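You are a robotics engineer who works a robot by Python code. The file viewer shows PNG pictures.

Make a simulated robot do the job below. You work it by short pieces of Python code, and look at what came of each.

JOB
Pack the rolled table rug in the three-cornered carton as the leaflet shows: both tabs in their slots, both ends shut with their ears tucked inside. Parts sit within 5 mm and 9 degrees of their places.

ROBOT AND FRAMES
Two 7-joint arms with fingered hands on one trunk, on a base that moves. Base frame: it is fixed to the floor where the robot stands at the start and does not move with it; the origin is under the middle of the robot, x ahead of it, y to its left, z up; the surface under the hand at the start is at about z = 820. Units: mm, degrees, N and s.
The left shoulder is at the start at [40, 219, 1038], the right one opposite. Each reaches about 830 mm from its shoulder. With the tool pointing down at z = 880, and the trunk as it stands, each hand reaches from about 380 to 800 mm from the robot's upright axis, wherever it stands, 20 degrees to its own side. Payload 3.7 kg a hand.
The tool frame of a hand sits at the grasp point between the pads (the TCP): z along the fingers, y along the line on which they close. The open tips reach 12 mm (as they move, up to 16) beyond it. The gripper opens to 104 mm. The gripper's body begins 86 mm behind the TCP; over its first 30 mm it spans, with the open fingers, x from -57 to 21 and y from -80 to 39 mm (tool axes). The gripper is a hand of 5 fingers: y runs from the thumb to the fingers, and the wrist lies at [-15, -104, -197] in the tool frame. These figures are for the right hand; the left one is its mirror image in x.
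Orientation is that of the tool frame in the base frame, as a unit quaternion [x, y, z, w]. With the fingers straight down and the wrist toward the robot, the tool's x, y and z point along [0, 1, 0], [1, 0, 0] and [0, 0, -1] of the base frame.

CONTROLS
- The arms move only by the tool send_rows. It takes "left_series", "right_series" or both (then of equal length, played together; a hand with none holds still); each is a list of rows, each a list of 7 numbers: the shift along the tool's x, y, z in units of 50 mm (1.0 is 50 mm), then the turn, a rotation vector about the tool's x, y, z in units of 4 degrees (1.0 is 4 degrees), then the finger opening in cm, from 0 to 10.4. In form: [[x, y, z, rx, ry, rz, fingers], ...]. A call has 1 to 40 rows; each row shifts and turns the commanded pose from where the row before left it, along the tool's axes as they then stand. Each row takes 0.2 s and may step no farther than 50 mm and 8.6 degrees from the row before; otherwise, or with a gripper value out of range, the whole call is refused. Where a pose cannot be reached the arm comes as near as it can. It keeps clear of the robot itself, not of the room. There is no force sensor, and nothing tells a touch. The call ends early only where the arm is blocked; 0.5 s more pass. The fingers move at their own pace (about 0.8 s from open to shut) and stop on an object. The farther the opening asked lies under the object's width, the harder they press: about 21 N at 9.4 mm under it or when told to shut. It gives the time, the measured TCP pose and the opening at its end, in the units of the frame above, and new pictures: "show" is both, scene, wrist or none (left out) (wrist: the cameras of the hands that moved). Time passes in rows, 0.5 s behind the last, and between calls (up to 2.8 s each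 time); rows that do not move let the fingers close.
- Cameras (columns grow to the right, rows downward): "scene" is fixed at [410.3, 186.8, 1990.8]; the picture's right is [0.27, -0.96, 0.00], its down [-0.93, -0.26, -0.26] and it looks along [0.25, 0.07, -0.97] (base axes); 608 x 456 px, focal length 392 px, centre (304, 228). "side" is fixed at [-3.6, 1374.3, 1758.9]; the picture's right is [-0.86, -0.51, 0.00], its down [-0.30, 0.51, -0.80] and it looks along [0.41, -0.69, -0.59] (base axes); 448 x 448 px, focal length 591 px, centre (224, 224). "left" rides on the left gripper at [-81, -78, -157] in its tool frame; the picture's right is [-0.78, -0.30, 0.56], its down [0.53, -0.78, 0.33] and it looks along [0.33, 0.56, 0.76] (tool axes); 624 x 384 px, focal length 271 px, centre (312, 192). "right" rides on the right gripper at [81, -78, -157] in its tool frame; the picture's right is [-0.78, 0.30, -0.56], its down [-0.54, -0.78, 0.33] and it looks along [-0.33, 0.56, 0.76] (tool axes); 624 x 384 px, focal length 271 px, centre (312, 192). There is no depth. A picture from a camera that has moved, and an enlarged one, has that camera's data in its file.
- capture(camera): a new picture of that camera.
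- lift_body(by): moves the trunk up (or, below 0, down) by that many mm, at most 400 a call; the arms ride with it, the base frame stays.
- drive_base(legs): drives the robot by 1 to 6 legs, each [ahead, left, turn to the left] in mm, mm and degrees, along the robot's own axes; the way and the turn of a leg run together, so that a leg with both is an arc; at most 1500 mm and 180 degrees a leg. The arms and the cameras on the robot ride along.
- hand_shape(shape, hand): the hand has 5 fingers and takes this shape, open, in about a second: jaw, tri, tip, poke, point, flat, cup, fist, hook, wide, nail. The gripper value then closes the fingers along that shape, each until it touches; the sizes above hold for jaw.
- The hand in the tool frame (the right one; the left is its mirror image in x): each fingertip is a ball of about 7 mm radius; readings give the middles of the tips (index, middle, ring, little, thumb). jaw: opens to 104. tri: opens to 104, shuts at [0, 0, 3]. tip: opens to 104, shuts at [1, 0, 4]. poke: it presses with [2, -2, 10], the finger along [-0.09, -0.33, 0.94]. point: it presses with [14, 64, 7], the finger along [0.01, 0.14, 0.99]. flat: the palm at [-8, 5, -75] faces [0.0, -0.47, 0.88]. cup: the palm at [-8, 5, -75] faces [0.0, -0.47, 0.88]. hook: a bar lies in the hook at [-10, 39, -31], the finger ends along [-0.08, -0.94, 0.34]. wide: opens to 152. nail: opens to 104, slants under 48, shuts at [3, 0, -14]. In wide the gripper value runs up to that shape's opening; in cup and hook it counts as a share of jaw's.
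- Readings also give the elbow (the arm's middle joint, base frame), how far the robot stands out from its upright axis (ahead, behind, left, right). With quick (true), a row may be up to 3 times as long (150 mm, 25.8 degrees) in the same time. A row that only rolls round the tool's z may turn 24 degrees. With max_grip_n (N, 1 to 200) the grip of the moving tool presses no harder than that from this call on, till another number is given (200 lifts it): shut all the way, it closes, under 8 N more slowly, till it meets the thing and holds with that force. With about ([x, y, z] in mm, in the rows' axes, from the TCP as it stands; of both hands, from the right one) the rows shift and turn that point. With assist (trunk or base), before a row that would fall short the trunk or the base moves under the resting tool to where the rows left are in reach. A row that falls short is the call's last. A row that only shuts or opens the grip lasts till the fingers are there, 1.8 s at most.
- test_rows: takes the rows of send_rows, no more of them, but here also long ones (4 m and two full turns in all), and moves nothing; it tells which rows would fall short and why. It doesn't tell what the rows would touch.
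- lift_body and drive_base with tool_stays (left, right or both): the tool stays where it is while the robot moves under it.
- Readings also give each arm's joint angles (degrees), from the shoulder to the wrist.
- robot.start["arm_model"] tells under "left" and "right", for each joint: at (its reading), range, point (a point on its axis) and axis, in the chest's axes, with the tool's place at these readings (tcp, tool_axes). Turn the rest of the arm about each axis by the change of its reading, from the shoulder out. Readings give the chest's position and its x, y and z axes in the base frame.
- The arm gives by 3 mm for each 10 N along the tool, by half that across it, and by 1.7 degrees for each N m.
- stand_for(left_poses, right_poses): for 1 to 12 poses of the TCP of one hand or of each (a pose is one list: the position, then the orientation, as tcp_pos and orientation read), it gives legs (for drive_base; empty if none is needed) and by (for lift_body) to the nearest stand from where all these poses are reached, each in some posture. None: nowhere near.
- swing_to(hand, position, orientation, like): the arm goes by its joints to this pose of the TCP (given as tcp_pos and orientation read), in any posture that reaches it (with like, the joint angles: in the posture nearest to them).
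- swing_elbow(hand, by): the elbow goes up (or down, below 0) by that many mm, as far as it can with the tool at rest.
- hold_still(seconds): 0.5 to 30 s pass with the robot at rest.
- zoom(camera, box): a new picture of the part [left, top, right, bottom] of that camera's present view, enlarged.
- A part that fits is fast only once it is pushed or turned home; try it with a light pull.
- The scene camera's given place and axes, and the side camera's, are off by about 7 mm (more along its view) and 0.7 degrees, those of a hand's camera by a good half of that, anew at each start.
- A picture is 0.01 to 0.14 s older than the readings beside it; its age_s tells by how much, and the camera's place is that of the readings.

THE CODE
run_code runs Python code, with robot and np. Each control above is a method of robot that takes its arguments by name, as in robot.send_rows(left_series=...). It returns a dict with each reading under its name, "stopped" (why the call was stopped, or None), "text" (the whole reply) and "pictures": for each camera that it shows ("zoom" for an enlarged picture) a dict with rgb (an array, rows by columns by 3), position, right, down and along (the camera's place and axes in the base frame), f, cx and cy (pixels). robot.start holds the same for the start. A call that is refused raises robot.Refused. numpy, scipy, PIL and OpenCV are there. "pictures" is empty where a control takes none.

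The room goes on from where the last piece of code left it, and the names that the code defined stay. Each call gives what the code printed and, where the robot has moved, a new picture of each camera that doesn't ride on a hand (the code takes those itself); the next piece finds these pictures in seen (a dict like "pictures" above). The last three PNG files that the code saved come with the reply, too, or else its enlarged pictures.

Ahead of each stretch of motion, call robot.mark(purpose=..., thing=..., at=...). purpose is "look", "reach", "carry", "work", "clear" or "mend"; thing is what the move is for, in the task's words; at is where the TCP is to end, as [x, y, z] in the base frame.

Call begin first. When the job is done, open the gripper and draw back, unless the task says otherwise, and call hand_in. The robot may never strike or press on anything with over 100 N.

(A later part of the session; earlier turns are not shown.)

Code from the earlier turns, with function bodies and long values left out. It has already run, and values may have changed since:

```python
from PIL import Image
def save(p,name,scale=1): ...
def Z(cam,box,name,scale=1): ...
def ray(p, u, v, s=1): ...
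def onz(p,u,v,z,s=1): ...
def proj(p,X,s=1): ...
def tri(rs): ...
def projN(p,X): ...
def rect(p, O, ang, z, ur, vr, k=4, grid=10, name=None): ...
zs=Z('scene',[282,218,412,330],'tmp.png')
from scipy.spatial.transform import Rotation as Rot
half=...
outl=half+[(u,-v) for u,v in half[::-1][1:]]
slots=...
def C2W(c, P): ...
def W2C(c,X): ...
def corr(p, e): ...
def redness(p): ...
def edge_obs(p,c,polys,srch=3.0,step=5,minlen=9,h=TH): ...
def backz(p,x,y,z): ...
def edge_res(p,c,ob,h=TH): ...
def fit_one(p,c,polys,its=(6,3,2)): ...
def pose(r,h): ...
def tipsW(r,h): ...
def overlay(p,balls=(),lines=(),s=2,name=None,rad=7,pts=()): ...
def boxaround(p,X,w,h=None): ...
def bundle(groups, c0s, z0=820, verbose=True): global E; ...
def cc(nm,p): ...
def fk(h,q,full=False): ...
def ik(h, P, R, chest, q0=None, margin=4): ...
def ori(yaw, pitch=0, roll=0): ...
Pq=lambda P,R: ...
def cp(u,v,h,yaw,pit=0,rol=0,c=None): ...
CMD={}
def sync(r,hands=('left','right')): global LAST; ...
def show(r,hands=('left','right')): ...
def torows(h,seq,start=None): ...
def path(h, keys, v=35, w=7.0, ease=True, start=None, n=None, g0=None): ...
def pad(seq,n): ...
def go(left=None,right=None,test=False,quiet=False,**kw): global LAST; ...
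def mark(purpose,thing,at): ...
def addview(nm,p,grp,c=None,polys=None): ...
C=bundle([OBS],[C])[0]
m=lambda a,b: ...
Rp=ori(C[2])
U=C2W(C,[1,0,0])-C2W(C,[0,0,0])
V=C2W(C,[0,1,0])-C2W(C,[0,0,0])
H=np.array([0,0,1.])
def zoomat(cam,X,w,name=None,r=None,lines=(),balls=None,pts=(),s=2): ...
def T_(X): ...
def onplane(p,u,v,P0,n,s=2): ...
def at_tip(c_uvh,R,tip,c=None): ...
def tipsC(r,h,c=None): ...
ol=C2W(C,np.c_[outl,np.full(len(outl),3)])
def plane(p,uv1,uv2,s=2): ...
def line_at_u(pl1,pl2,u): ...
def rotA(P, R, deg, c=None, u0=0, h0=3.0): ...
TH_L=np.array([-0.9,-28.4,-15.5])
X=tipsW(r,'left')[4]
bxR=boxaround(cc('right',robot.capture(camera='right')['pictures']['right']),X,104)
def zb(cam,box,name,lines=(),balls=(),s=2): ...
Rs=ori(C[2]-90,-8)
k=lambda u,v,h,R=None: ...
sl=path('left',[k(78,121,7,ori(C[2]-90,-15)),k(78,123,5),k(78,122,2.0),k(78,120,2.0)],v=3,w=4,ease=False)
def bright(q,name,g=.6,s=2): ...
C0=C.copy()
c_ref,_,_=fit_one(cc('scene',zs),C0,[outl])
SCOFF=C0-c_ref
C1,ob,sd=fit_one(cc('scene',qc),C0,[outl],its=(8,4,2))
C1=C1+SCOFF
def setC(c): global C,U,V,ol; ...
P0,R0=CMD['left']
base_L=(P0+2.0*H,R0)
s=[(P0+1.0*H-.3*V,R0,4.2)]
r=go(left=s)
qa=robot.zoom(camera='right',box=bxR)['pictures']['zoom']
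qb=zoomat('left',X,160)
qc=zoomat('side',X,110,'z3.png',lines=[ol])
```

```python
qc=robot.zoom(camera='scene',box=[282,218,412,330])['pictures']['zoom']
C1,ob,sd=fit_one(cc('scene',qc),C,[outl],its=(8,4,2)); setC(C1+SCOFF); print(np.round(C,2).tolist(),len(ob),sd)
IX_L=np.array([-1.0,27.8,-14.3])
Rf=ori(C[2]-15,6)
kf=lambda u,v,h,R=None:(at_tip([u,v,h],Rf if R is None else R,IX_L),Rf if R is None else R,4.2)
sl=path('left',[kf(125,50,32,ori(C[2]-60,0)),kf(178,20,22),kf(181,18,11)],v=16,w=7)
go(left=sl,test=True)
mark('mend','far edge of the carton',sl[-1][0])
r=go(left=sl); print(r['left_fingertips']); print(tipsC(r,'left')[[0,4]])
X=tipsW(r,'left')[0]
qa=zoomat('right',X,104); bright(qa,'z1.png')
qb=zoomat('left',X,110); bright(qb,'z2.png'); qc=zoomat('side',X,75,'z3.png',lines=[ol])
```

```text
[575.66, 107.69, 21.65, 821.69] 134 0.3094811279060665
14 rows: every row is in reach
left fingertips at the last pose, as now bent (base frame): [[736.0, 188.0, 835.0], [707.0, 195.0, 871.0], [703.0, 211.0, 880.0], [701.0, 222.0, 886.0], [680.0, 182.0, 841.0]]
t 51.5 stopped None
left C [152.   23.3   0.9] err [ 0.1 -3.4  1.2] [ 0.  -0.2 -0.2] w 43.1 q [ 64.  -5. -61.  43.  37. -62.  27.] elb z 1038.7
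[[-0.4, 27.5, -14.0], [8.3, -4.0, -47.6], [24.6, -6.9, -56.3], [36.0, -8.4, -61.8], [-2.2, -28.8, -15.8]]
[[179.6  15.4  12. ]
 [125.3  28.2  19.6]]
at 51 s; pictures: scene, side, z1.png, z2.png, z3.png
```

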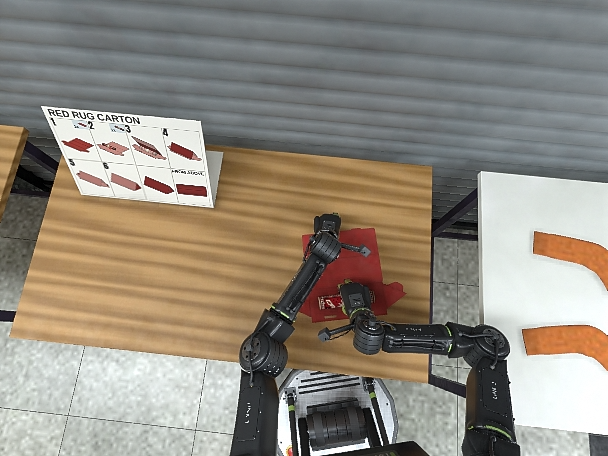

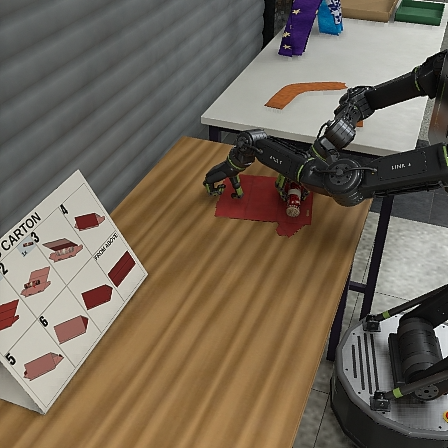

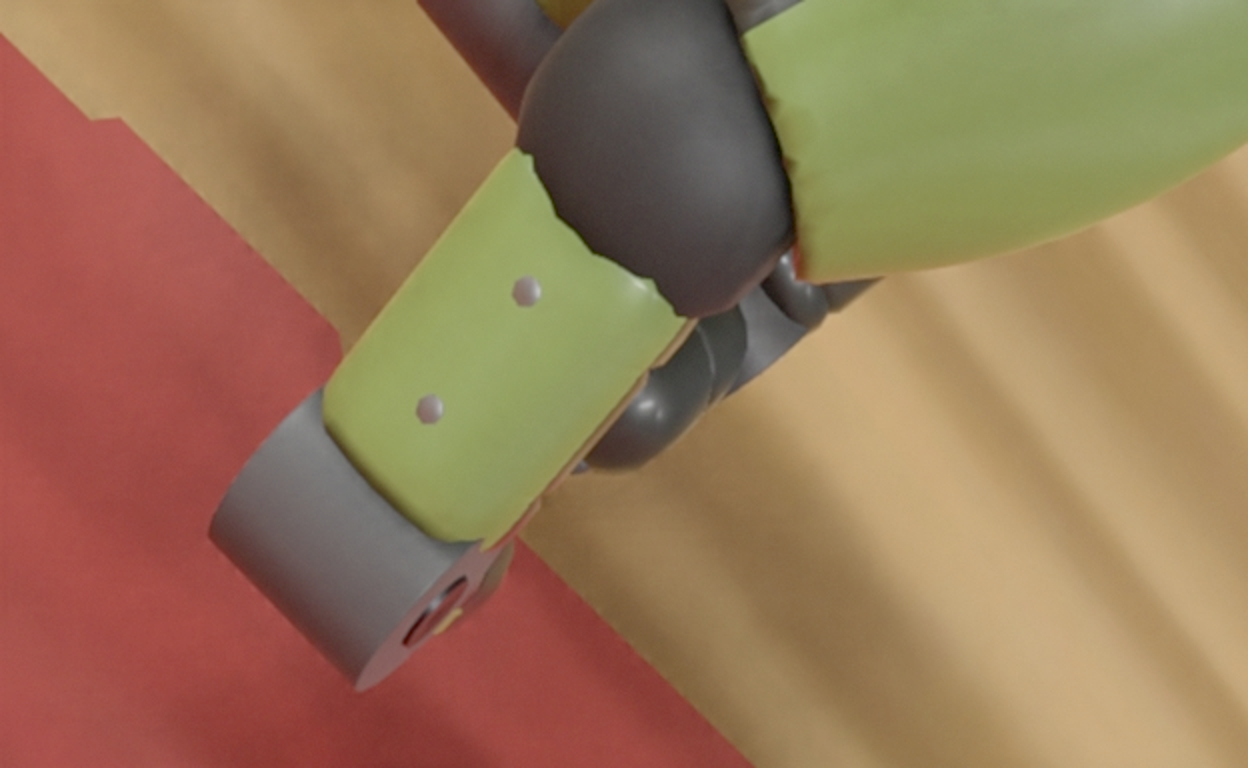

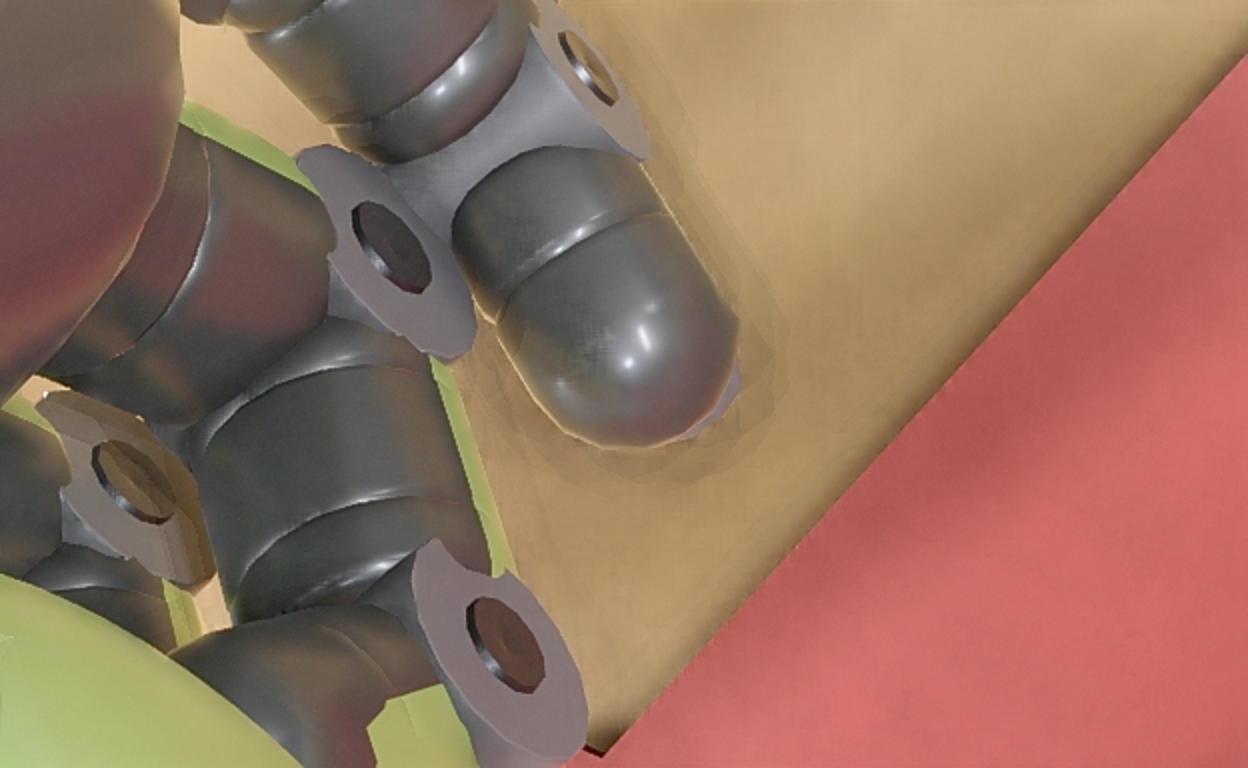

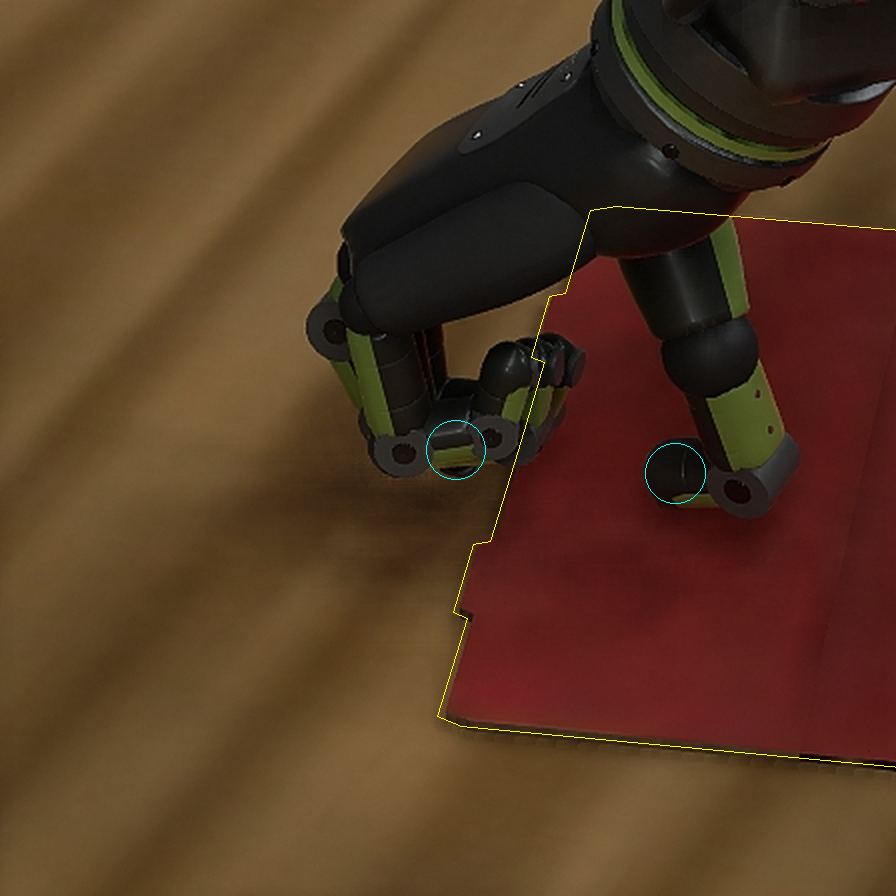

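```python
b_=cc('left',qb); PL,RL=pose(r,'left')
def Tt(X): return RL.T@(X-PL)
xb=-0.8
B_=Tt(onplane(b_,628,345,PL+RL[:,0]*xb,RL[:,0])); print('ball',B_)
for dx in (7,8,9): print('DIP',dx,Tt(onplane(b_,588,67,PL+RL[:,0]*(xb-dx),RL[:,0])))
print('edge',Tt(onplane(b_,645,165,PL+RL[:,0]*(xb-6.5),RL[:,0])),Tt(onplane(b_,738,320,PL+RL[:,0]*(xb-6.5),RL[:,0])))
print('left sil',Tt(onplane(b_,457,262,PL+RL[:,0]*(xb+6),RL[:,0])),Tt(onplane(b_,535,400,PL+RL[:,0]*(xb+6),RL[:,0])))
print('nail',[Tt(onplane(b_,*uv,PL+RL[:,0]*(xb-d),RL[:,0])) for uv,d in (((741,387),3.5),((715,422),1),((680,441),-2))])
print('far edge',W2C(C,onz(b_,900,435,C[3]+2.7,2)),W2C(C,onz(b_,1200,100,C[3]+2.7,2)), W2C(C,onz(cc('right',qa),640,650,C[3]+2.7,2)))
qs=zoomat('scene',X,100,'z3.png',lines=[ol])
```

```text
ball [ -0.8  30.5 -14. ]
DIP 7 [ -7.8  46.1 -20.2]
DIP 8 [ -8.8  44.5 -22. ]
DIP 9 [ -9.8  42.9 -23.8]
edge [ -7.3  39.9 -16.1] [ -7.3  29.4 -10.9]
left sil [  5.2  38.4 -21.2] [  5.2  29.  -16.9]
nail [array([-4.3, 27.1, -7.8]), array([-1.8, 25.8, -8.1]), array([ 1.2, 26.2, -7.9])]
far edge [168.3   6.6   2.7] [168.7 -22.    2.7] [164.5  -0.6   2.7]
at 51 s; pictures: z3.png
```

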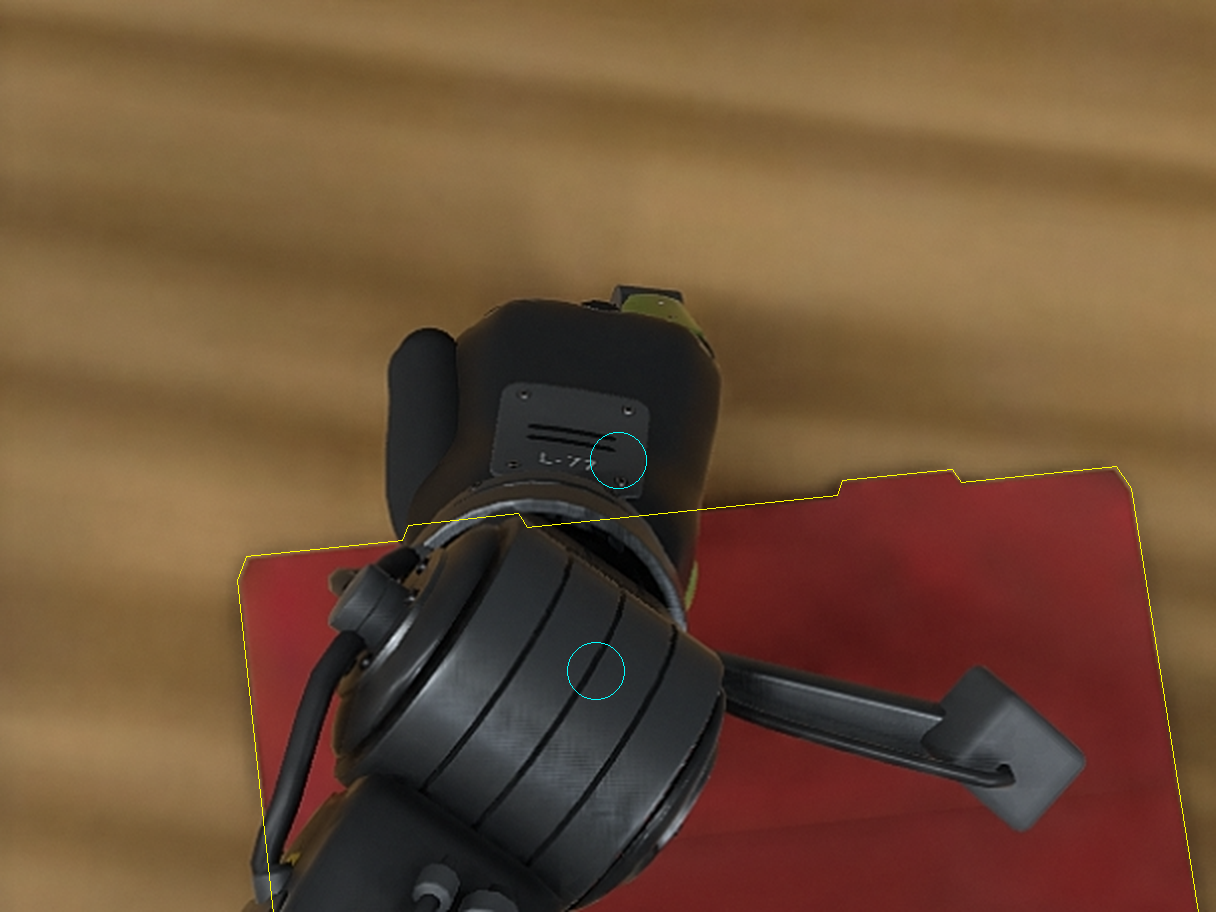

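```python
Rf=ori(C[2]-15,8)
sl=path('left',[kf(178,18,3.5),kf(176,18,3.5),kf(170,18,3.5)],v=2.5,w=2,ease=False)
sr=path('right',[(CMD['right'][0]-1.5*H,Rp,1.8)],v=1,ease=False)
mark('work','far edge of the carton',sl[-1][0])
r=go(left=sl,right=sr); print(r['left_fingertips']); print(tipsC(r,'left')[[0,4]])
bxL=boxaround(cc('left',robot.capture(camera='left')['pictures']['left']),tipsW(r,'left')[0],104)
def zbb(cam,box,name,g=.6):
    q=robot.zoom(camera=cam,box=box)['pictures']['zoom']; bright(q,name,g); return q
qb=zbb('left',bxL,'z1.png'); qa=zoomat('right',X,104); bright(qa,'z2.png'); qc=zb('scene',[282,218,412,330],'z3.png',[ol])
```

```text
t 53.3 stopped None
left C [141.3  24.   -3.9] err [ 0.5 -2.6  2.9] [ 0.1 -0.3 -0.1] w 44.3 q [ 69.  -3. -75.  45.  48. -60.  32.] elb z 1057.4
right C [-42.4   4.9  15. ] err [-0.4  0.8  3.3] [ 0.1 -0.1 -0. ] w 31.4 q [ 50.  29. -73. 117.  21. -92.  75.] elb z 988.3
[[-1.6, 29.6, -14.3], [8.3, -4.0, -47.6], [24.6, -6.9, -56.3], [36.0, -8.4, -61.8], [-2.2, -28.8, -15.8]]
[[171.   14.3   6.3]
 [115.2  28.7  15.6]]
at 53 s; pictures: scene, side, z1.png, z2.png, z3.png
```

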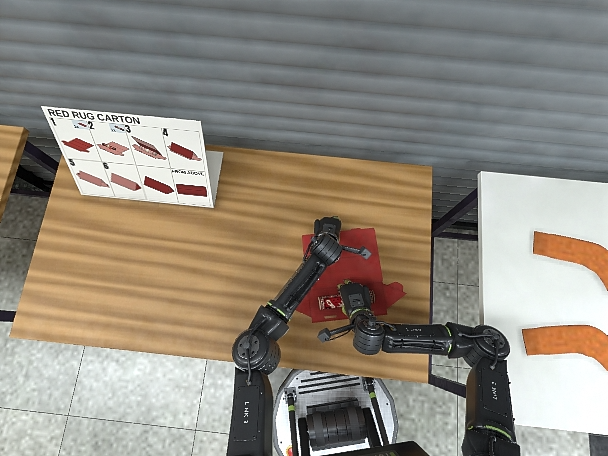

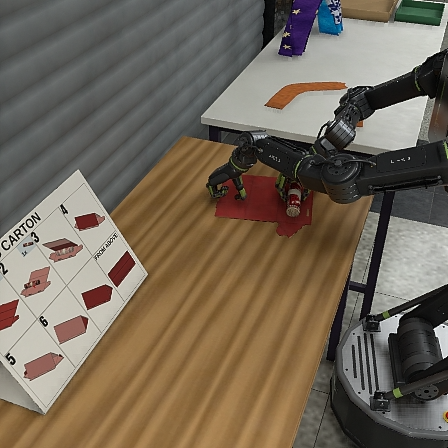

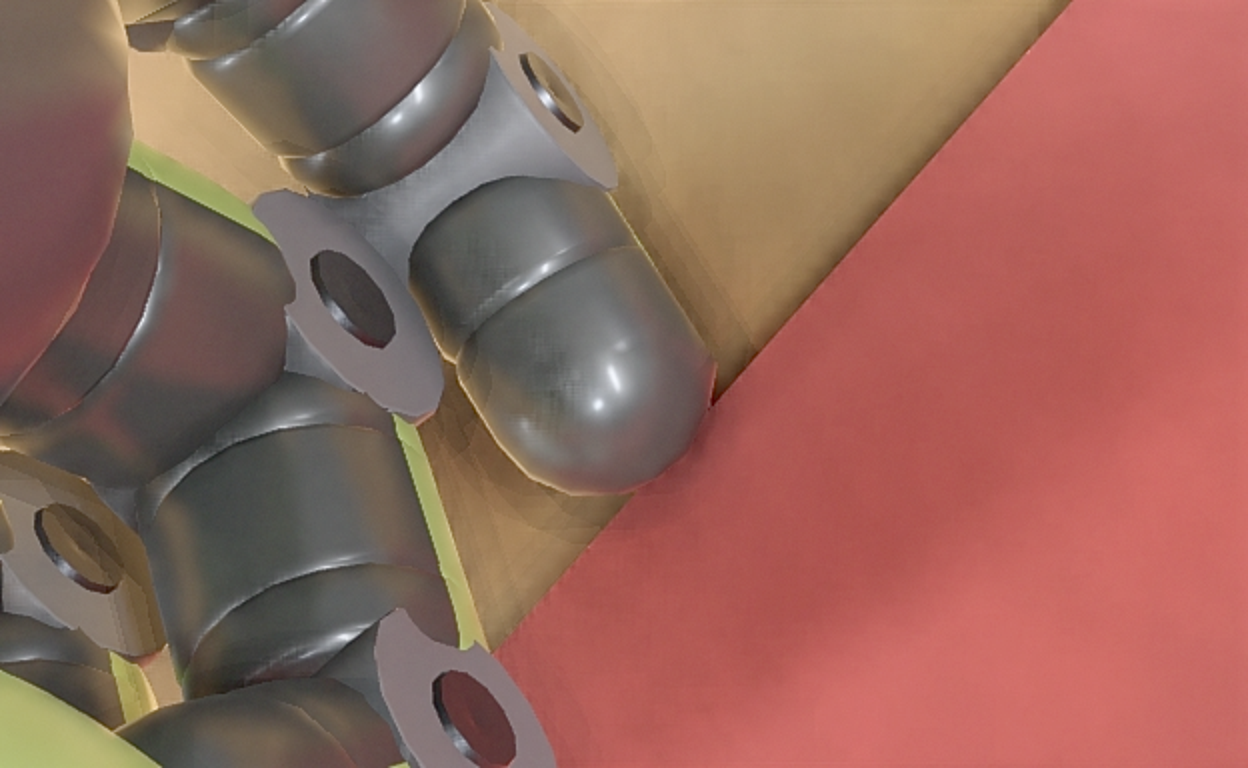

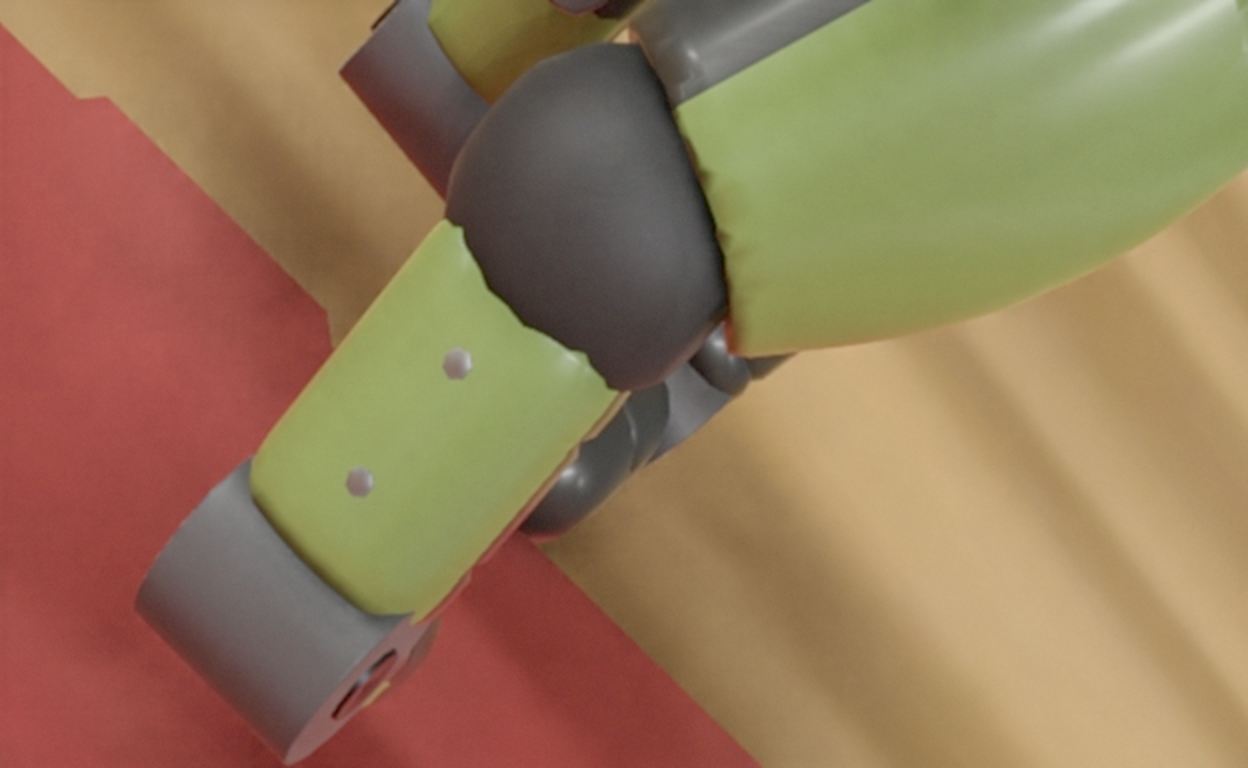

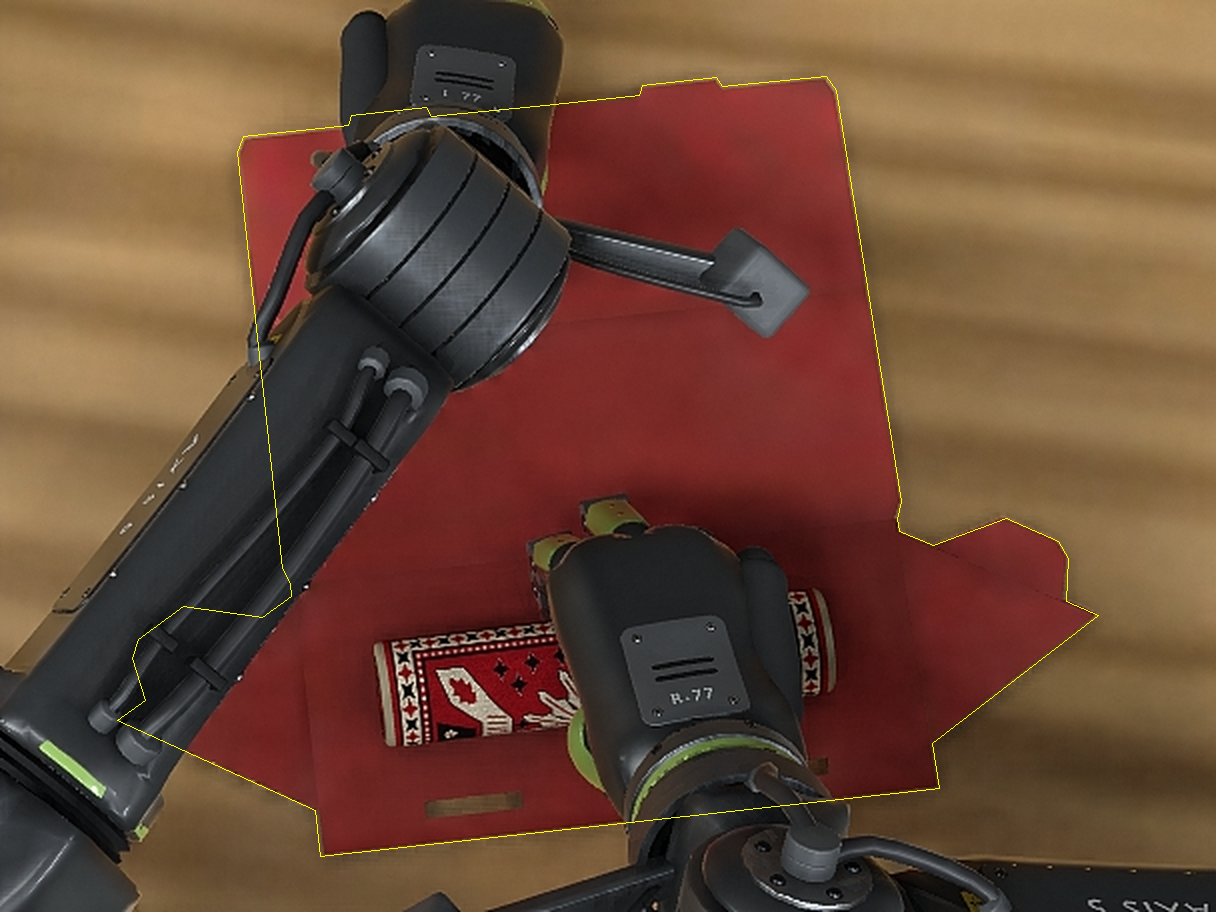

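```python
def arcB(beta,rho,dh=0): 
    b=np.radians(beta); return kf(173-82.3+(82.3-rho)*np.cos(b),18,5.2+dh+(82.3-rho)*np.sin(b))
s=[arcB(0,4,-.7),arcB(0,5,0.3),arcB(1,5.5),arcB(2.5,5.7),arcB(4.5,5.9),arcB(7.5,6),arcB(10.5,6)]
r=go(left=s); print(r['left_fingertips']); print(tipsC(r,'left')[[0,4]])
qb=zbb('left',bxL,'z1.png'); qs=zoomat('side',X,110,'z2.png',lines=[ol]); qc=zb('scene',[282,218,412,330],'z3.png',[ol])
```

```text
t 55.0 stopped None
left C [135.2  25.7   8.7] err [-1.8 -1.6 -0.1] [ 0.2  0.1 -0. ] w 42.7 q [ 71.  -0. -79.  49.  52. -61.  36.] elb z 1071.1
[[-0.1, 27.8, -14.2], [8.3, -4.0, -47.6], [24.6, -6.9, -56.3], [36.0, -8.4, -61.8], [-2.2, -28.8, -15.8]]
[[163.6  18.   18.9]
 [109.2  30.4  28.4]]
at 55 s; pictures: scene, side, z1.png, z2.png, z3.png
```

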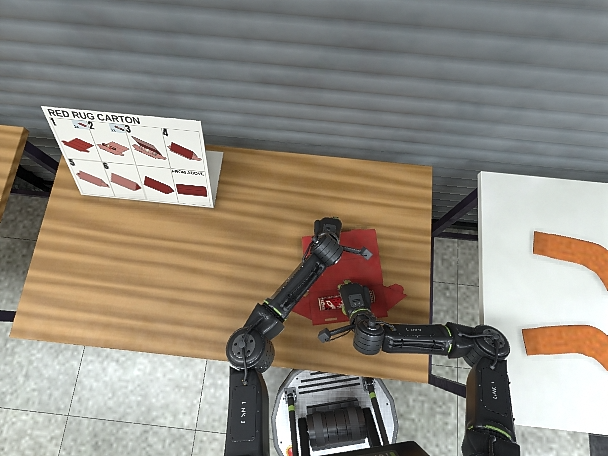

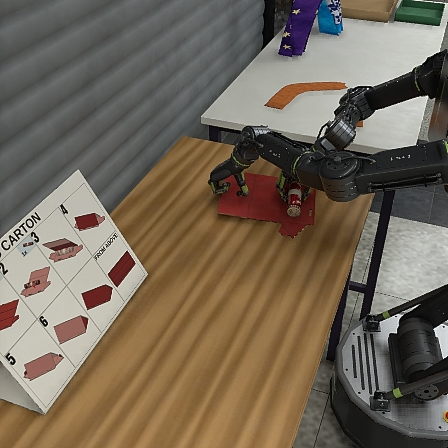

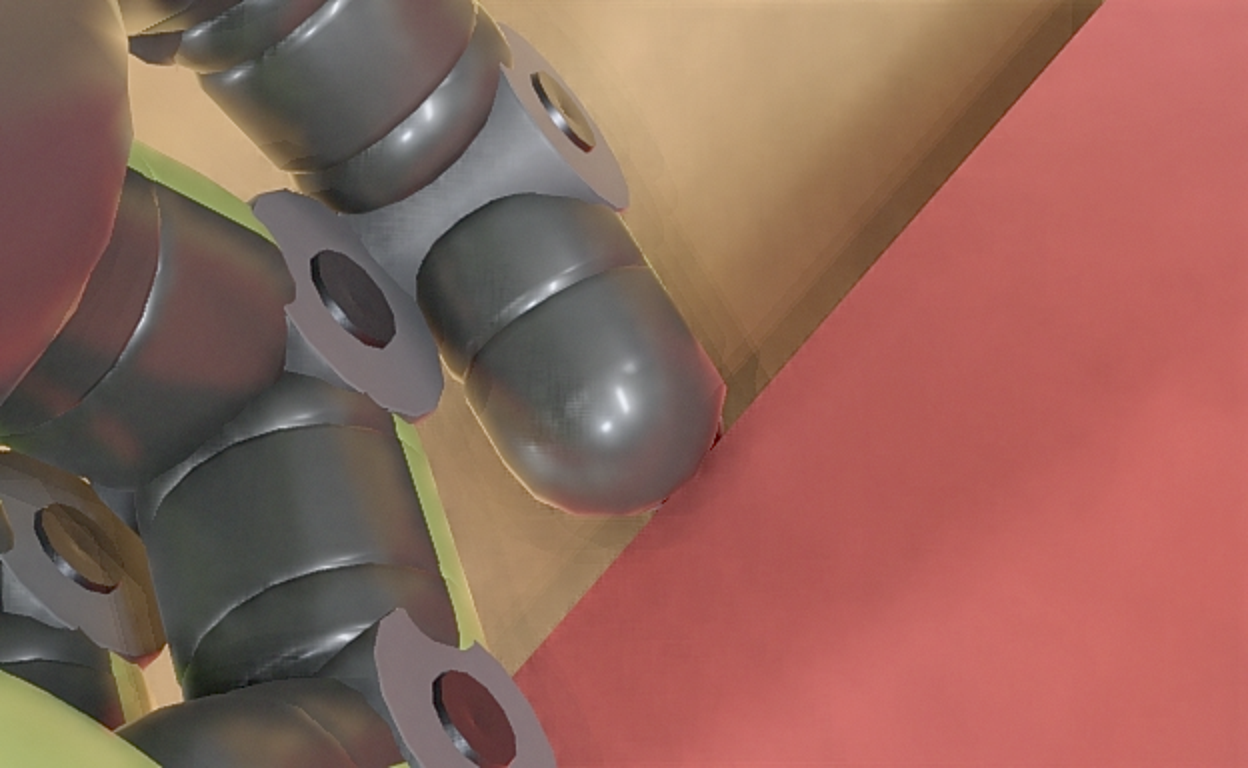

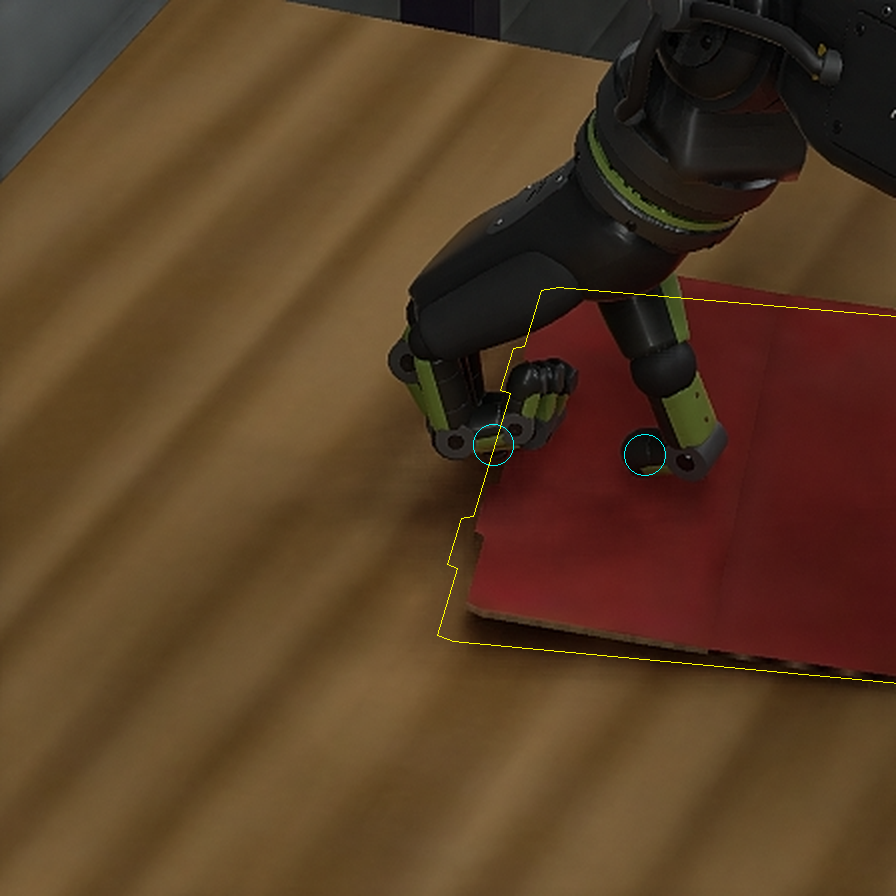

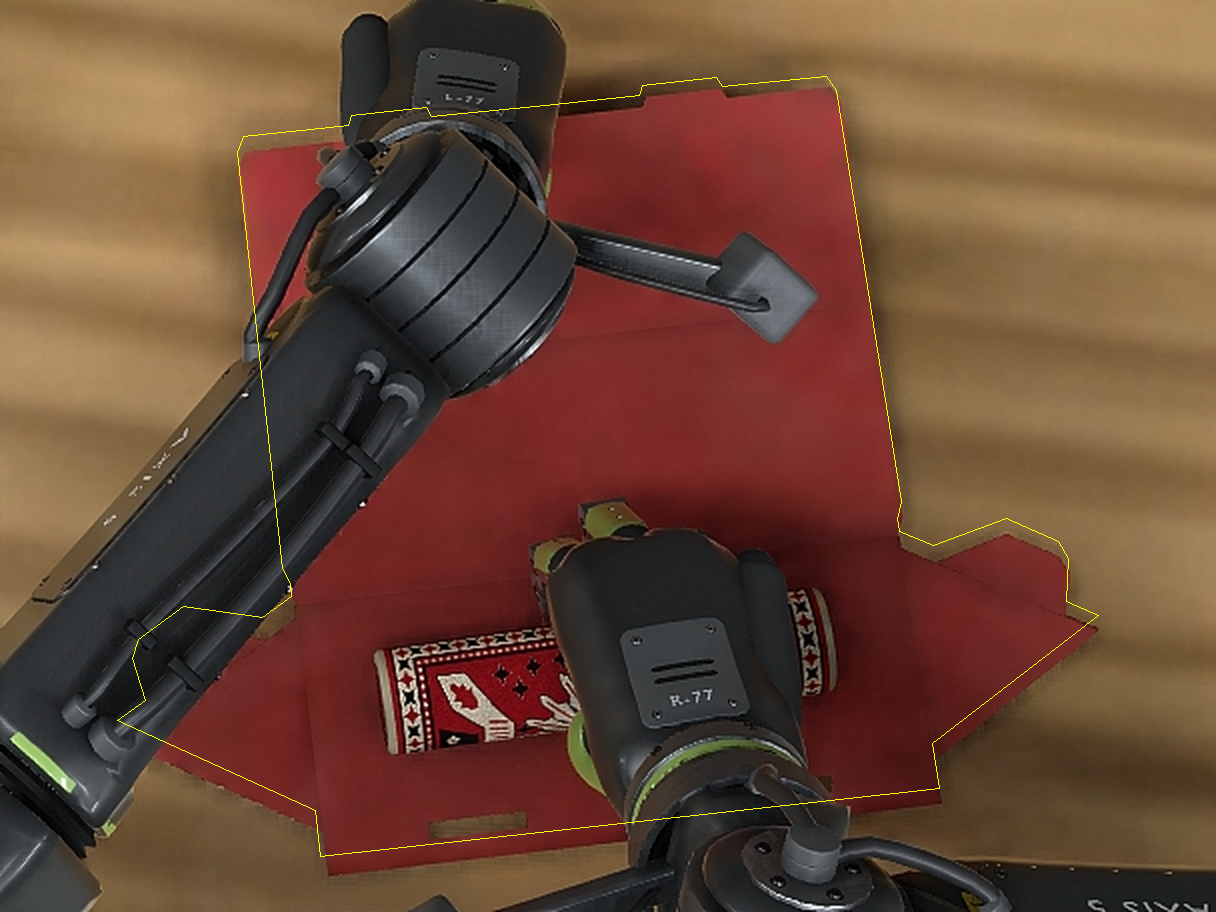

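```python
TH=2.8; HH=1.4; LA=84.8   # board thickness, hinge height, back wall length
floor_o=[(0,110.6),(-4.6,110.8),(-80.3,110.4),(-96,110.4),(-96,-110.4),(-80.3,-110.4),(-4.6,-110.8),(0,-110.6),(0,110.6)]
w1_o=[(0,110.6),(6,113),(LA,113),(LA,-113),(6,-113),(0,-110.6),(0,110.6)]
w2h=[(LA,113),(161.3,113),(167.3,110.2),(167.3,70.8),(171,69),(171,41),(167.3,39.2)]
w2_o=w2h+[(u,-v) for u,v in w2h[::-1]]+[w2h[0]]
flap_o=[(-4.6,110.6),(-41.7,177.2),(-80.3,110.6),(-4.6,110.6)]
ear_o=[(-10.7,122),(-4.1,150),(-14,167.2),(-20.5,169.8),(-35.6,166.6),(-10.7,122)]
def rotl(P,O,a,deg):
    a=np.array(a,float);a/=np.linalg.norm(a); return (np.asarray(P,float)-O)@Rot.from_rotvec(a*np.radians(deg)).as_matrix().T+O
def fW1(P,al): return rotl(P,np.array([0,0,HH]),[0,-1,0],al)
def fW2(P,al,be): return fW1(rotl(P,np.array([LA,0,HH]),[0,-1,0],be),al)
EH0=np.array([-4.6,110.9,0]); EHD=np.array([-37.1,66.3,0])/np.hypot(37.1,66.3)
def fFlap(P,ga,sg=1):
    P=np.array(P,float)*[1,sg,1]; return rotl(P,np.array([0,110.6,HH]),[1,0,0],ga)*[1,sg,1]
def fEar(P,ga,ep,sg=1):
    P=np.array(P,float)*[1,sg,1]; P=rotl(P,EH0+[0,0,HH],-EHD,ep); return fFlap(P*[1,sg,1],ga,sg)
def P3(o,h,sg=1): return np.c_[np.array(o,float)*[1,sg],np.full(len(o),h)]
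def model(c,al=0,be=0,gl=0,gr=0,el=0,er=0,hs=(TH,)):
    L=[]
    for h in hs:
        L+=[P3(floor_o,h),P3(slots[0],h),P3(slots[1],h),fW1(P3(w1_o,h),al),fW2(P3(w2_o,h),al,be),fFlap(P3(flap_o,h),gl),fFlap(P3(flap_o,h,-1),gr,-1),fEar(P3(ear_o,h),gl,el),fEar(P3(ear_o,h,-1),gr,er,-1)]
    return [C2W(c,x) for x in L]
print(fEar([[-4.1,150,0]],0,90),fFlap([[-41,177,0]],90))
base_o=[(u,v) for u,v in half[:10]]; base_polys=[base_o,[(u,-v) for u,v in base_o]]
def refit(q,polys=None,its=(8,4,2),c=None):
    C1,ob,sd=fit_one(cc('scene',q),(C if c is None else c)-SCOFF,polys or base_polys,its=its); print('fit',np.round(C1+SCOFF,2).tolist(),len(ob),round(sd,2)); return C1+SCOFF
setC(refit(qc))
s_=cc('side',qs)
for uv in [(470,605),(708,650),(895,668)]:
    print(uv,W2C(C,onplane(s_,*uv,C2W(C,[0,112,0]),V)))
overlay(s_,[],model(C,4.5,0),name='z1.png')
qs2=zoomat('side',C2W(C,[60,113,0]),110); overlay(cc('side',qs2),[],model(C,4.5,0),name='z2.png')
qr=robot.capture(camera='right')['pictures']['right']; overlay(cc('right',qr),[],model(C,4.5,0),name='z3.png')
```

```text
[[-19.9 141.1  20.9]] [[-41.  112.   67.8]]
fit [569.24, 105.45, 21.96, 821.69] 68 0.17
(470, 605) [163.  112.   18.6]
(708, 650) [ 83.6 112.    9.1]
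(895, 668) [ 21.9 112.    8.7]
at 55 s; pictures: z1.png, z2.png, z3.png
```

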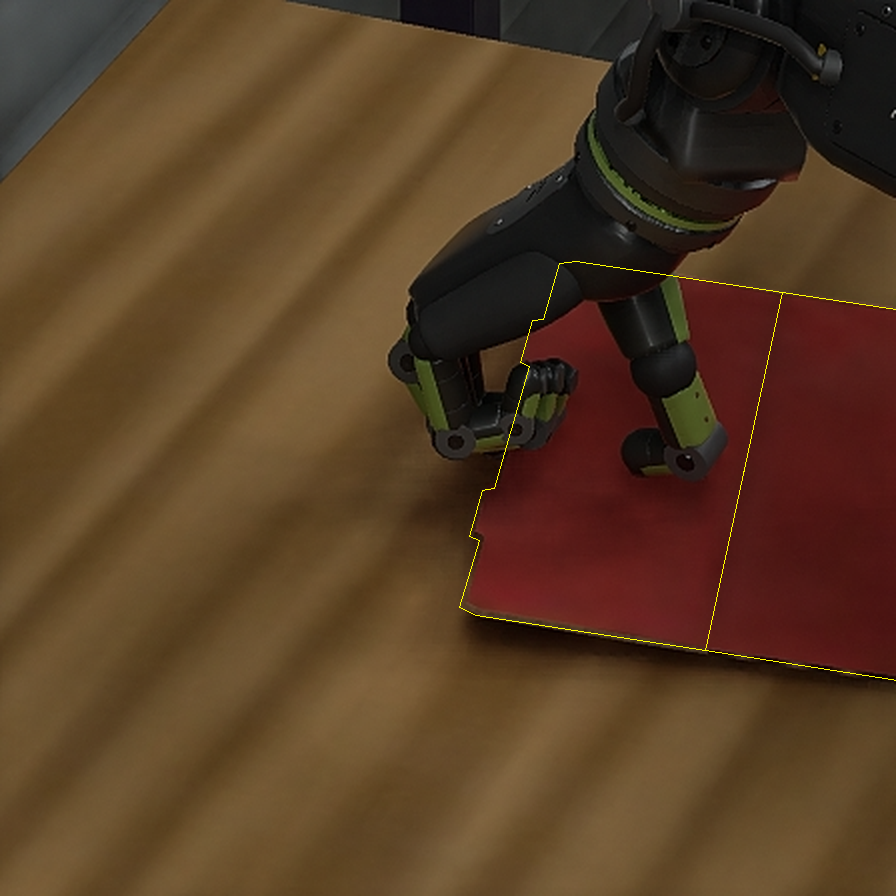

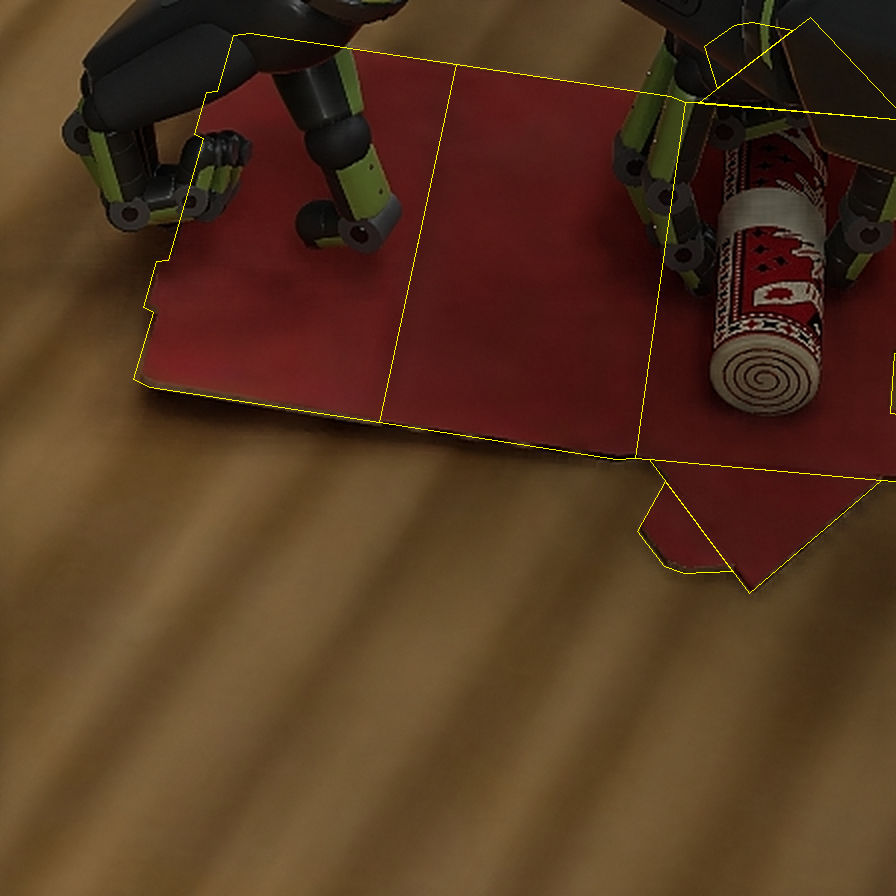

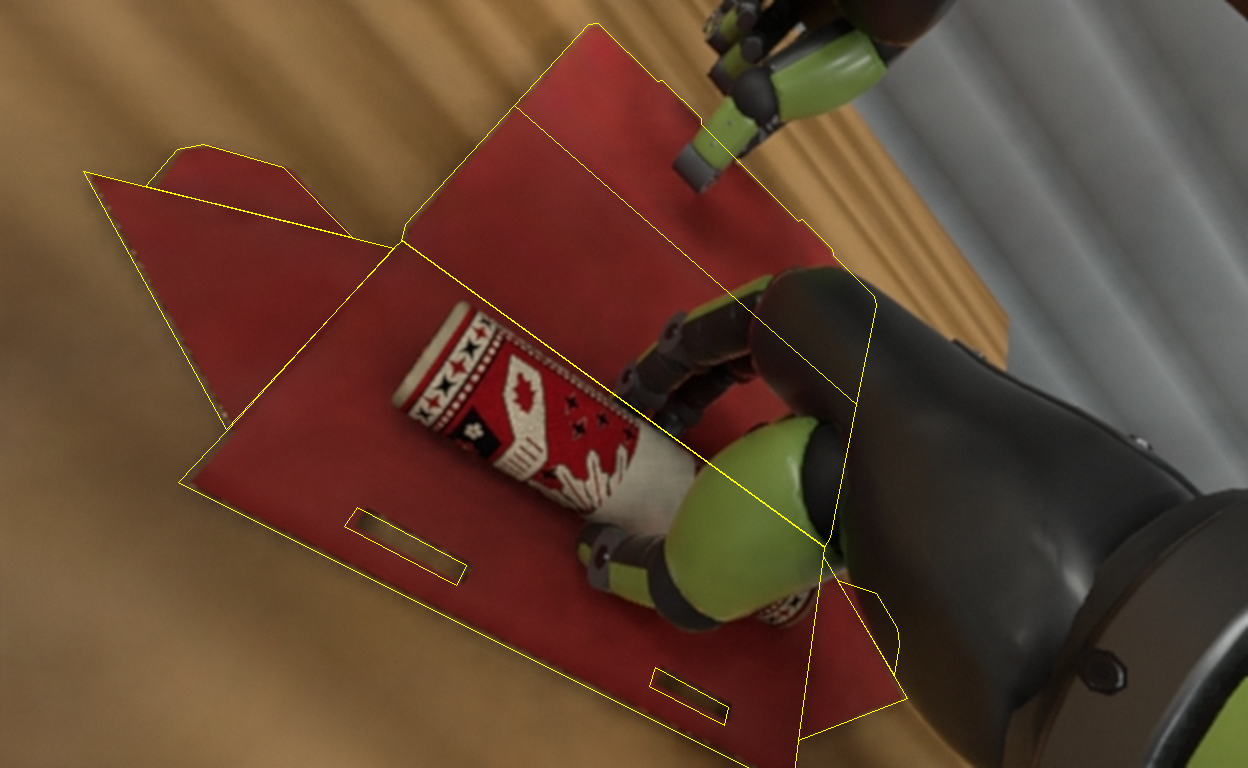

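```python
PB,RB=CMD['left']
def arc2(b,rad):
    b=np.radians(b); return PB+U*(rad*np.cos(b)-81.8)+H*(rad*np.sin(b)-12.6),RB,4.2
sr=path('right',[(CMD['right'][0]-4*H,Rp,1.8)],v=1.4,ease=False)
sl=[arc2(8.8,82.5),arc2(9,82.2),arc2(9.5,81.8)]+[arc2(b,rad) for b,rad in ((11,81.2),(14,80.7),(18,80.3),(23,80),(28,79.8),(33,79.6),(38,79.5),(43,79.4),(48,79.3),(53,79.2),(57,79.1),(60,79))]
r=go(left=sl,right=sr); print(r['left_fingertips'],r['right_fingertips']); print(tipsC(r,'left')[[0,4]],tipsC(r,'right')[[0,1,4]])
qb=zbb('left',bxL,'z1.png'); qs=zoomat('side',C2W(C,[60,60,30]),120,'z2.png',lines=model(C,0,60)); qc=zb('scene',[282,218,412,330],'z3.png',model(C,0,60))
```

```text
t 58.5 stopped None
left C [100.7  22.6  65.7] err [-0.2 -3.2  1.1] [-0.  -0.  -0.1] w 42.6 q [ 75.   7. -79.  70.  52. -72.  46.] elb z 1092.4
right C [-34.6   3.9  11.9] err [0.9 0.3 4.2] [ 0.2 -0.3 -0. ] w 19.2 q [ 50.  29. -73. 117.  20. -92.  75.] elb z 991.4
[[-0.1, 27.8, -14.2], [8.3, -4.0, -47.6], [24.6, -6.9, -56.3], [36.0, -8.4, -61.8], [-2.2, -28.8, -15.8]] [[8.8, 14.0, 3.2], [-7.7, 13.6, 3.2], [-25.1, -6.3, -61.6], [-36.1, -6.7, -66.5], [0.0, -14.1, 2.5]]
[[129.1  14.7  75.9]
 [ 74.8  27.5  85.4]] [[-21.   13.3   8.8]
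 [-20.7  -3.2   8.8]
 [-48.7   3.3   9.3]]
at 58 s; pictures: scene, side, z1.png, z2.png, z3.png
```

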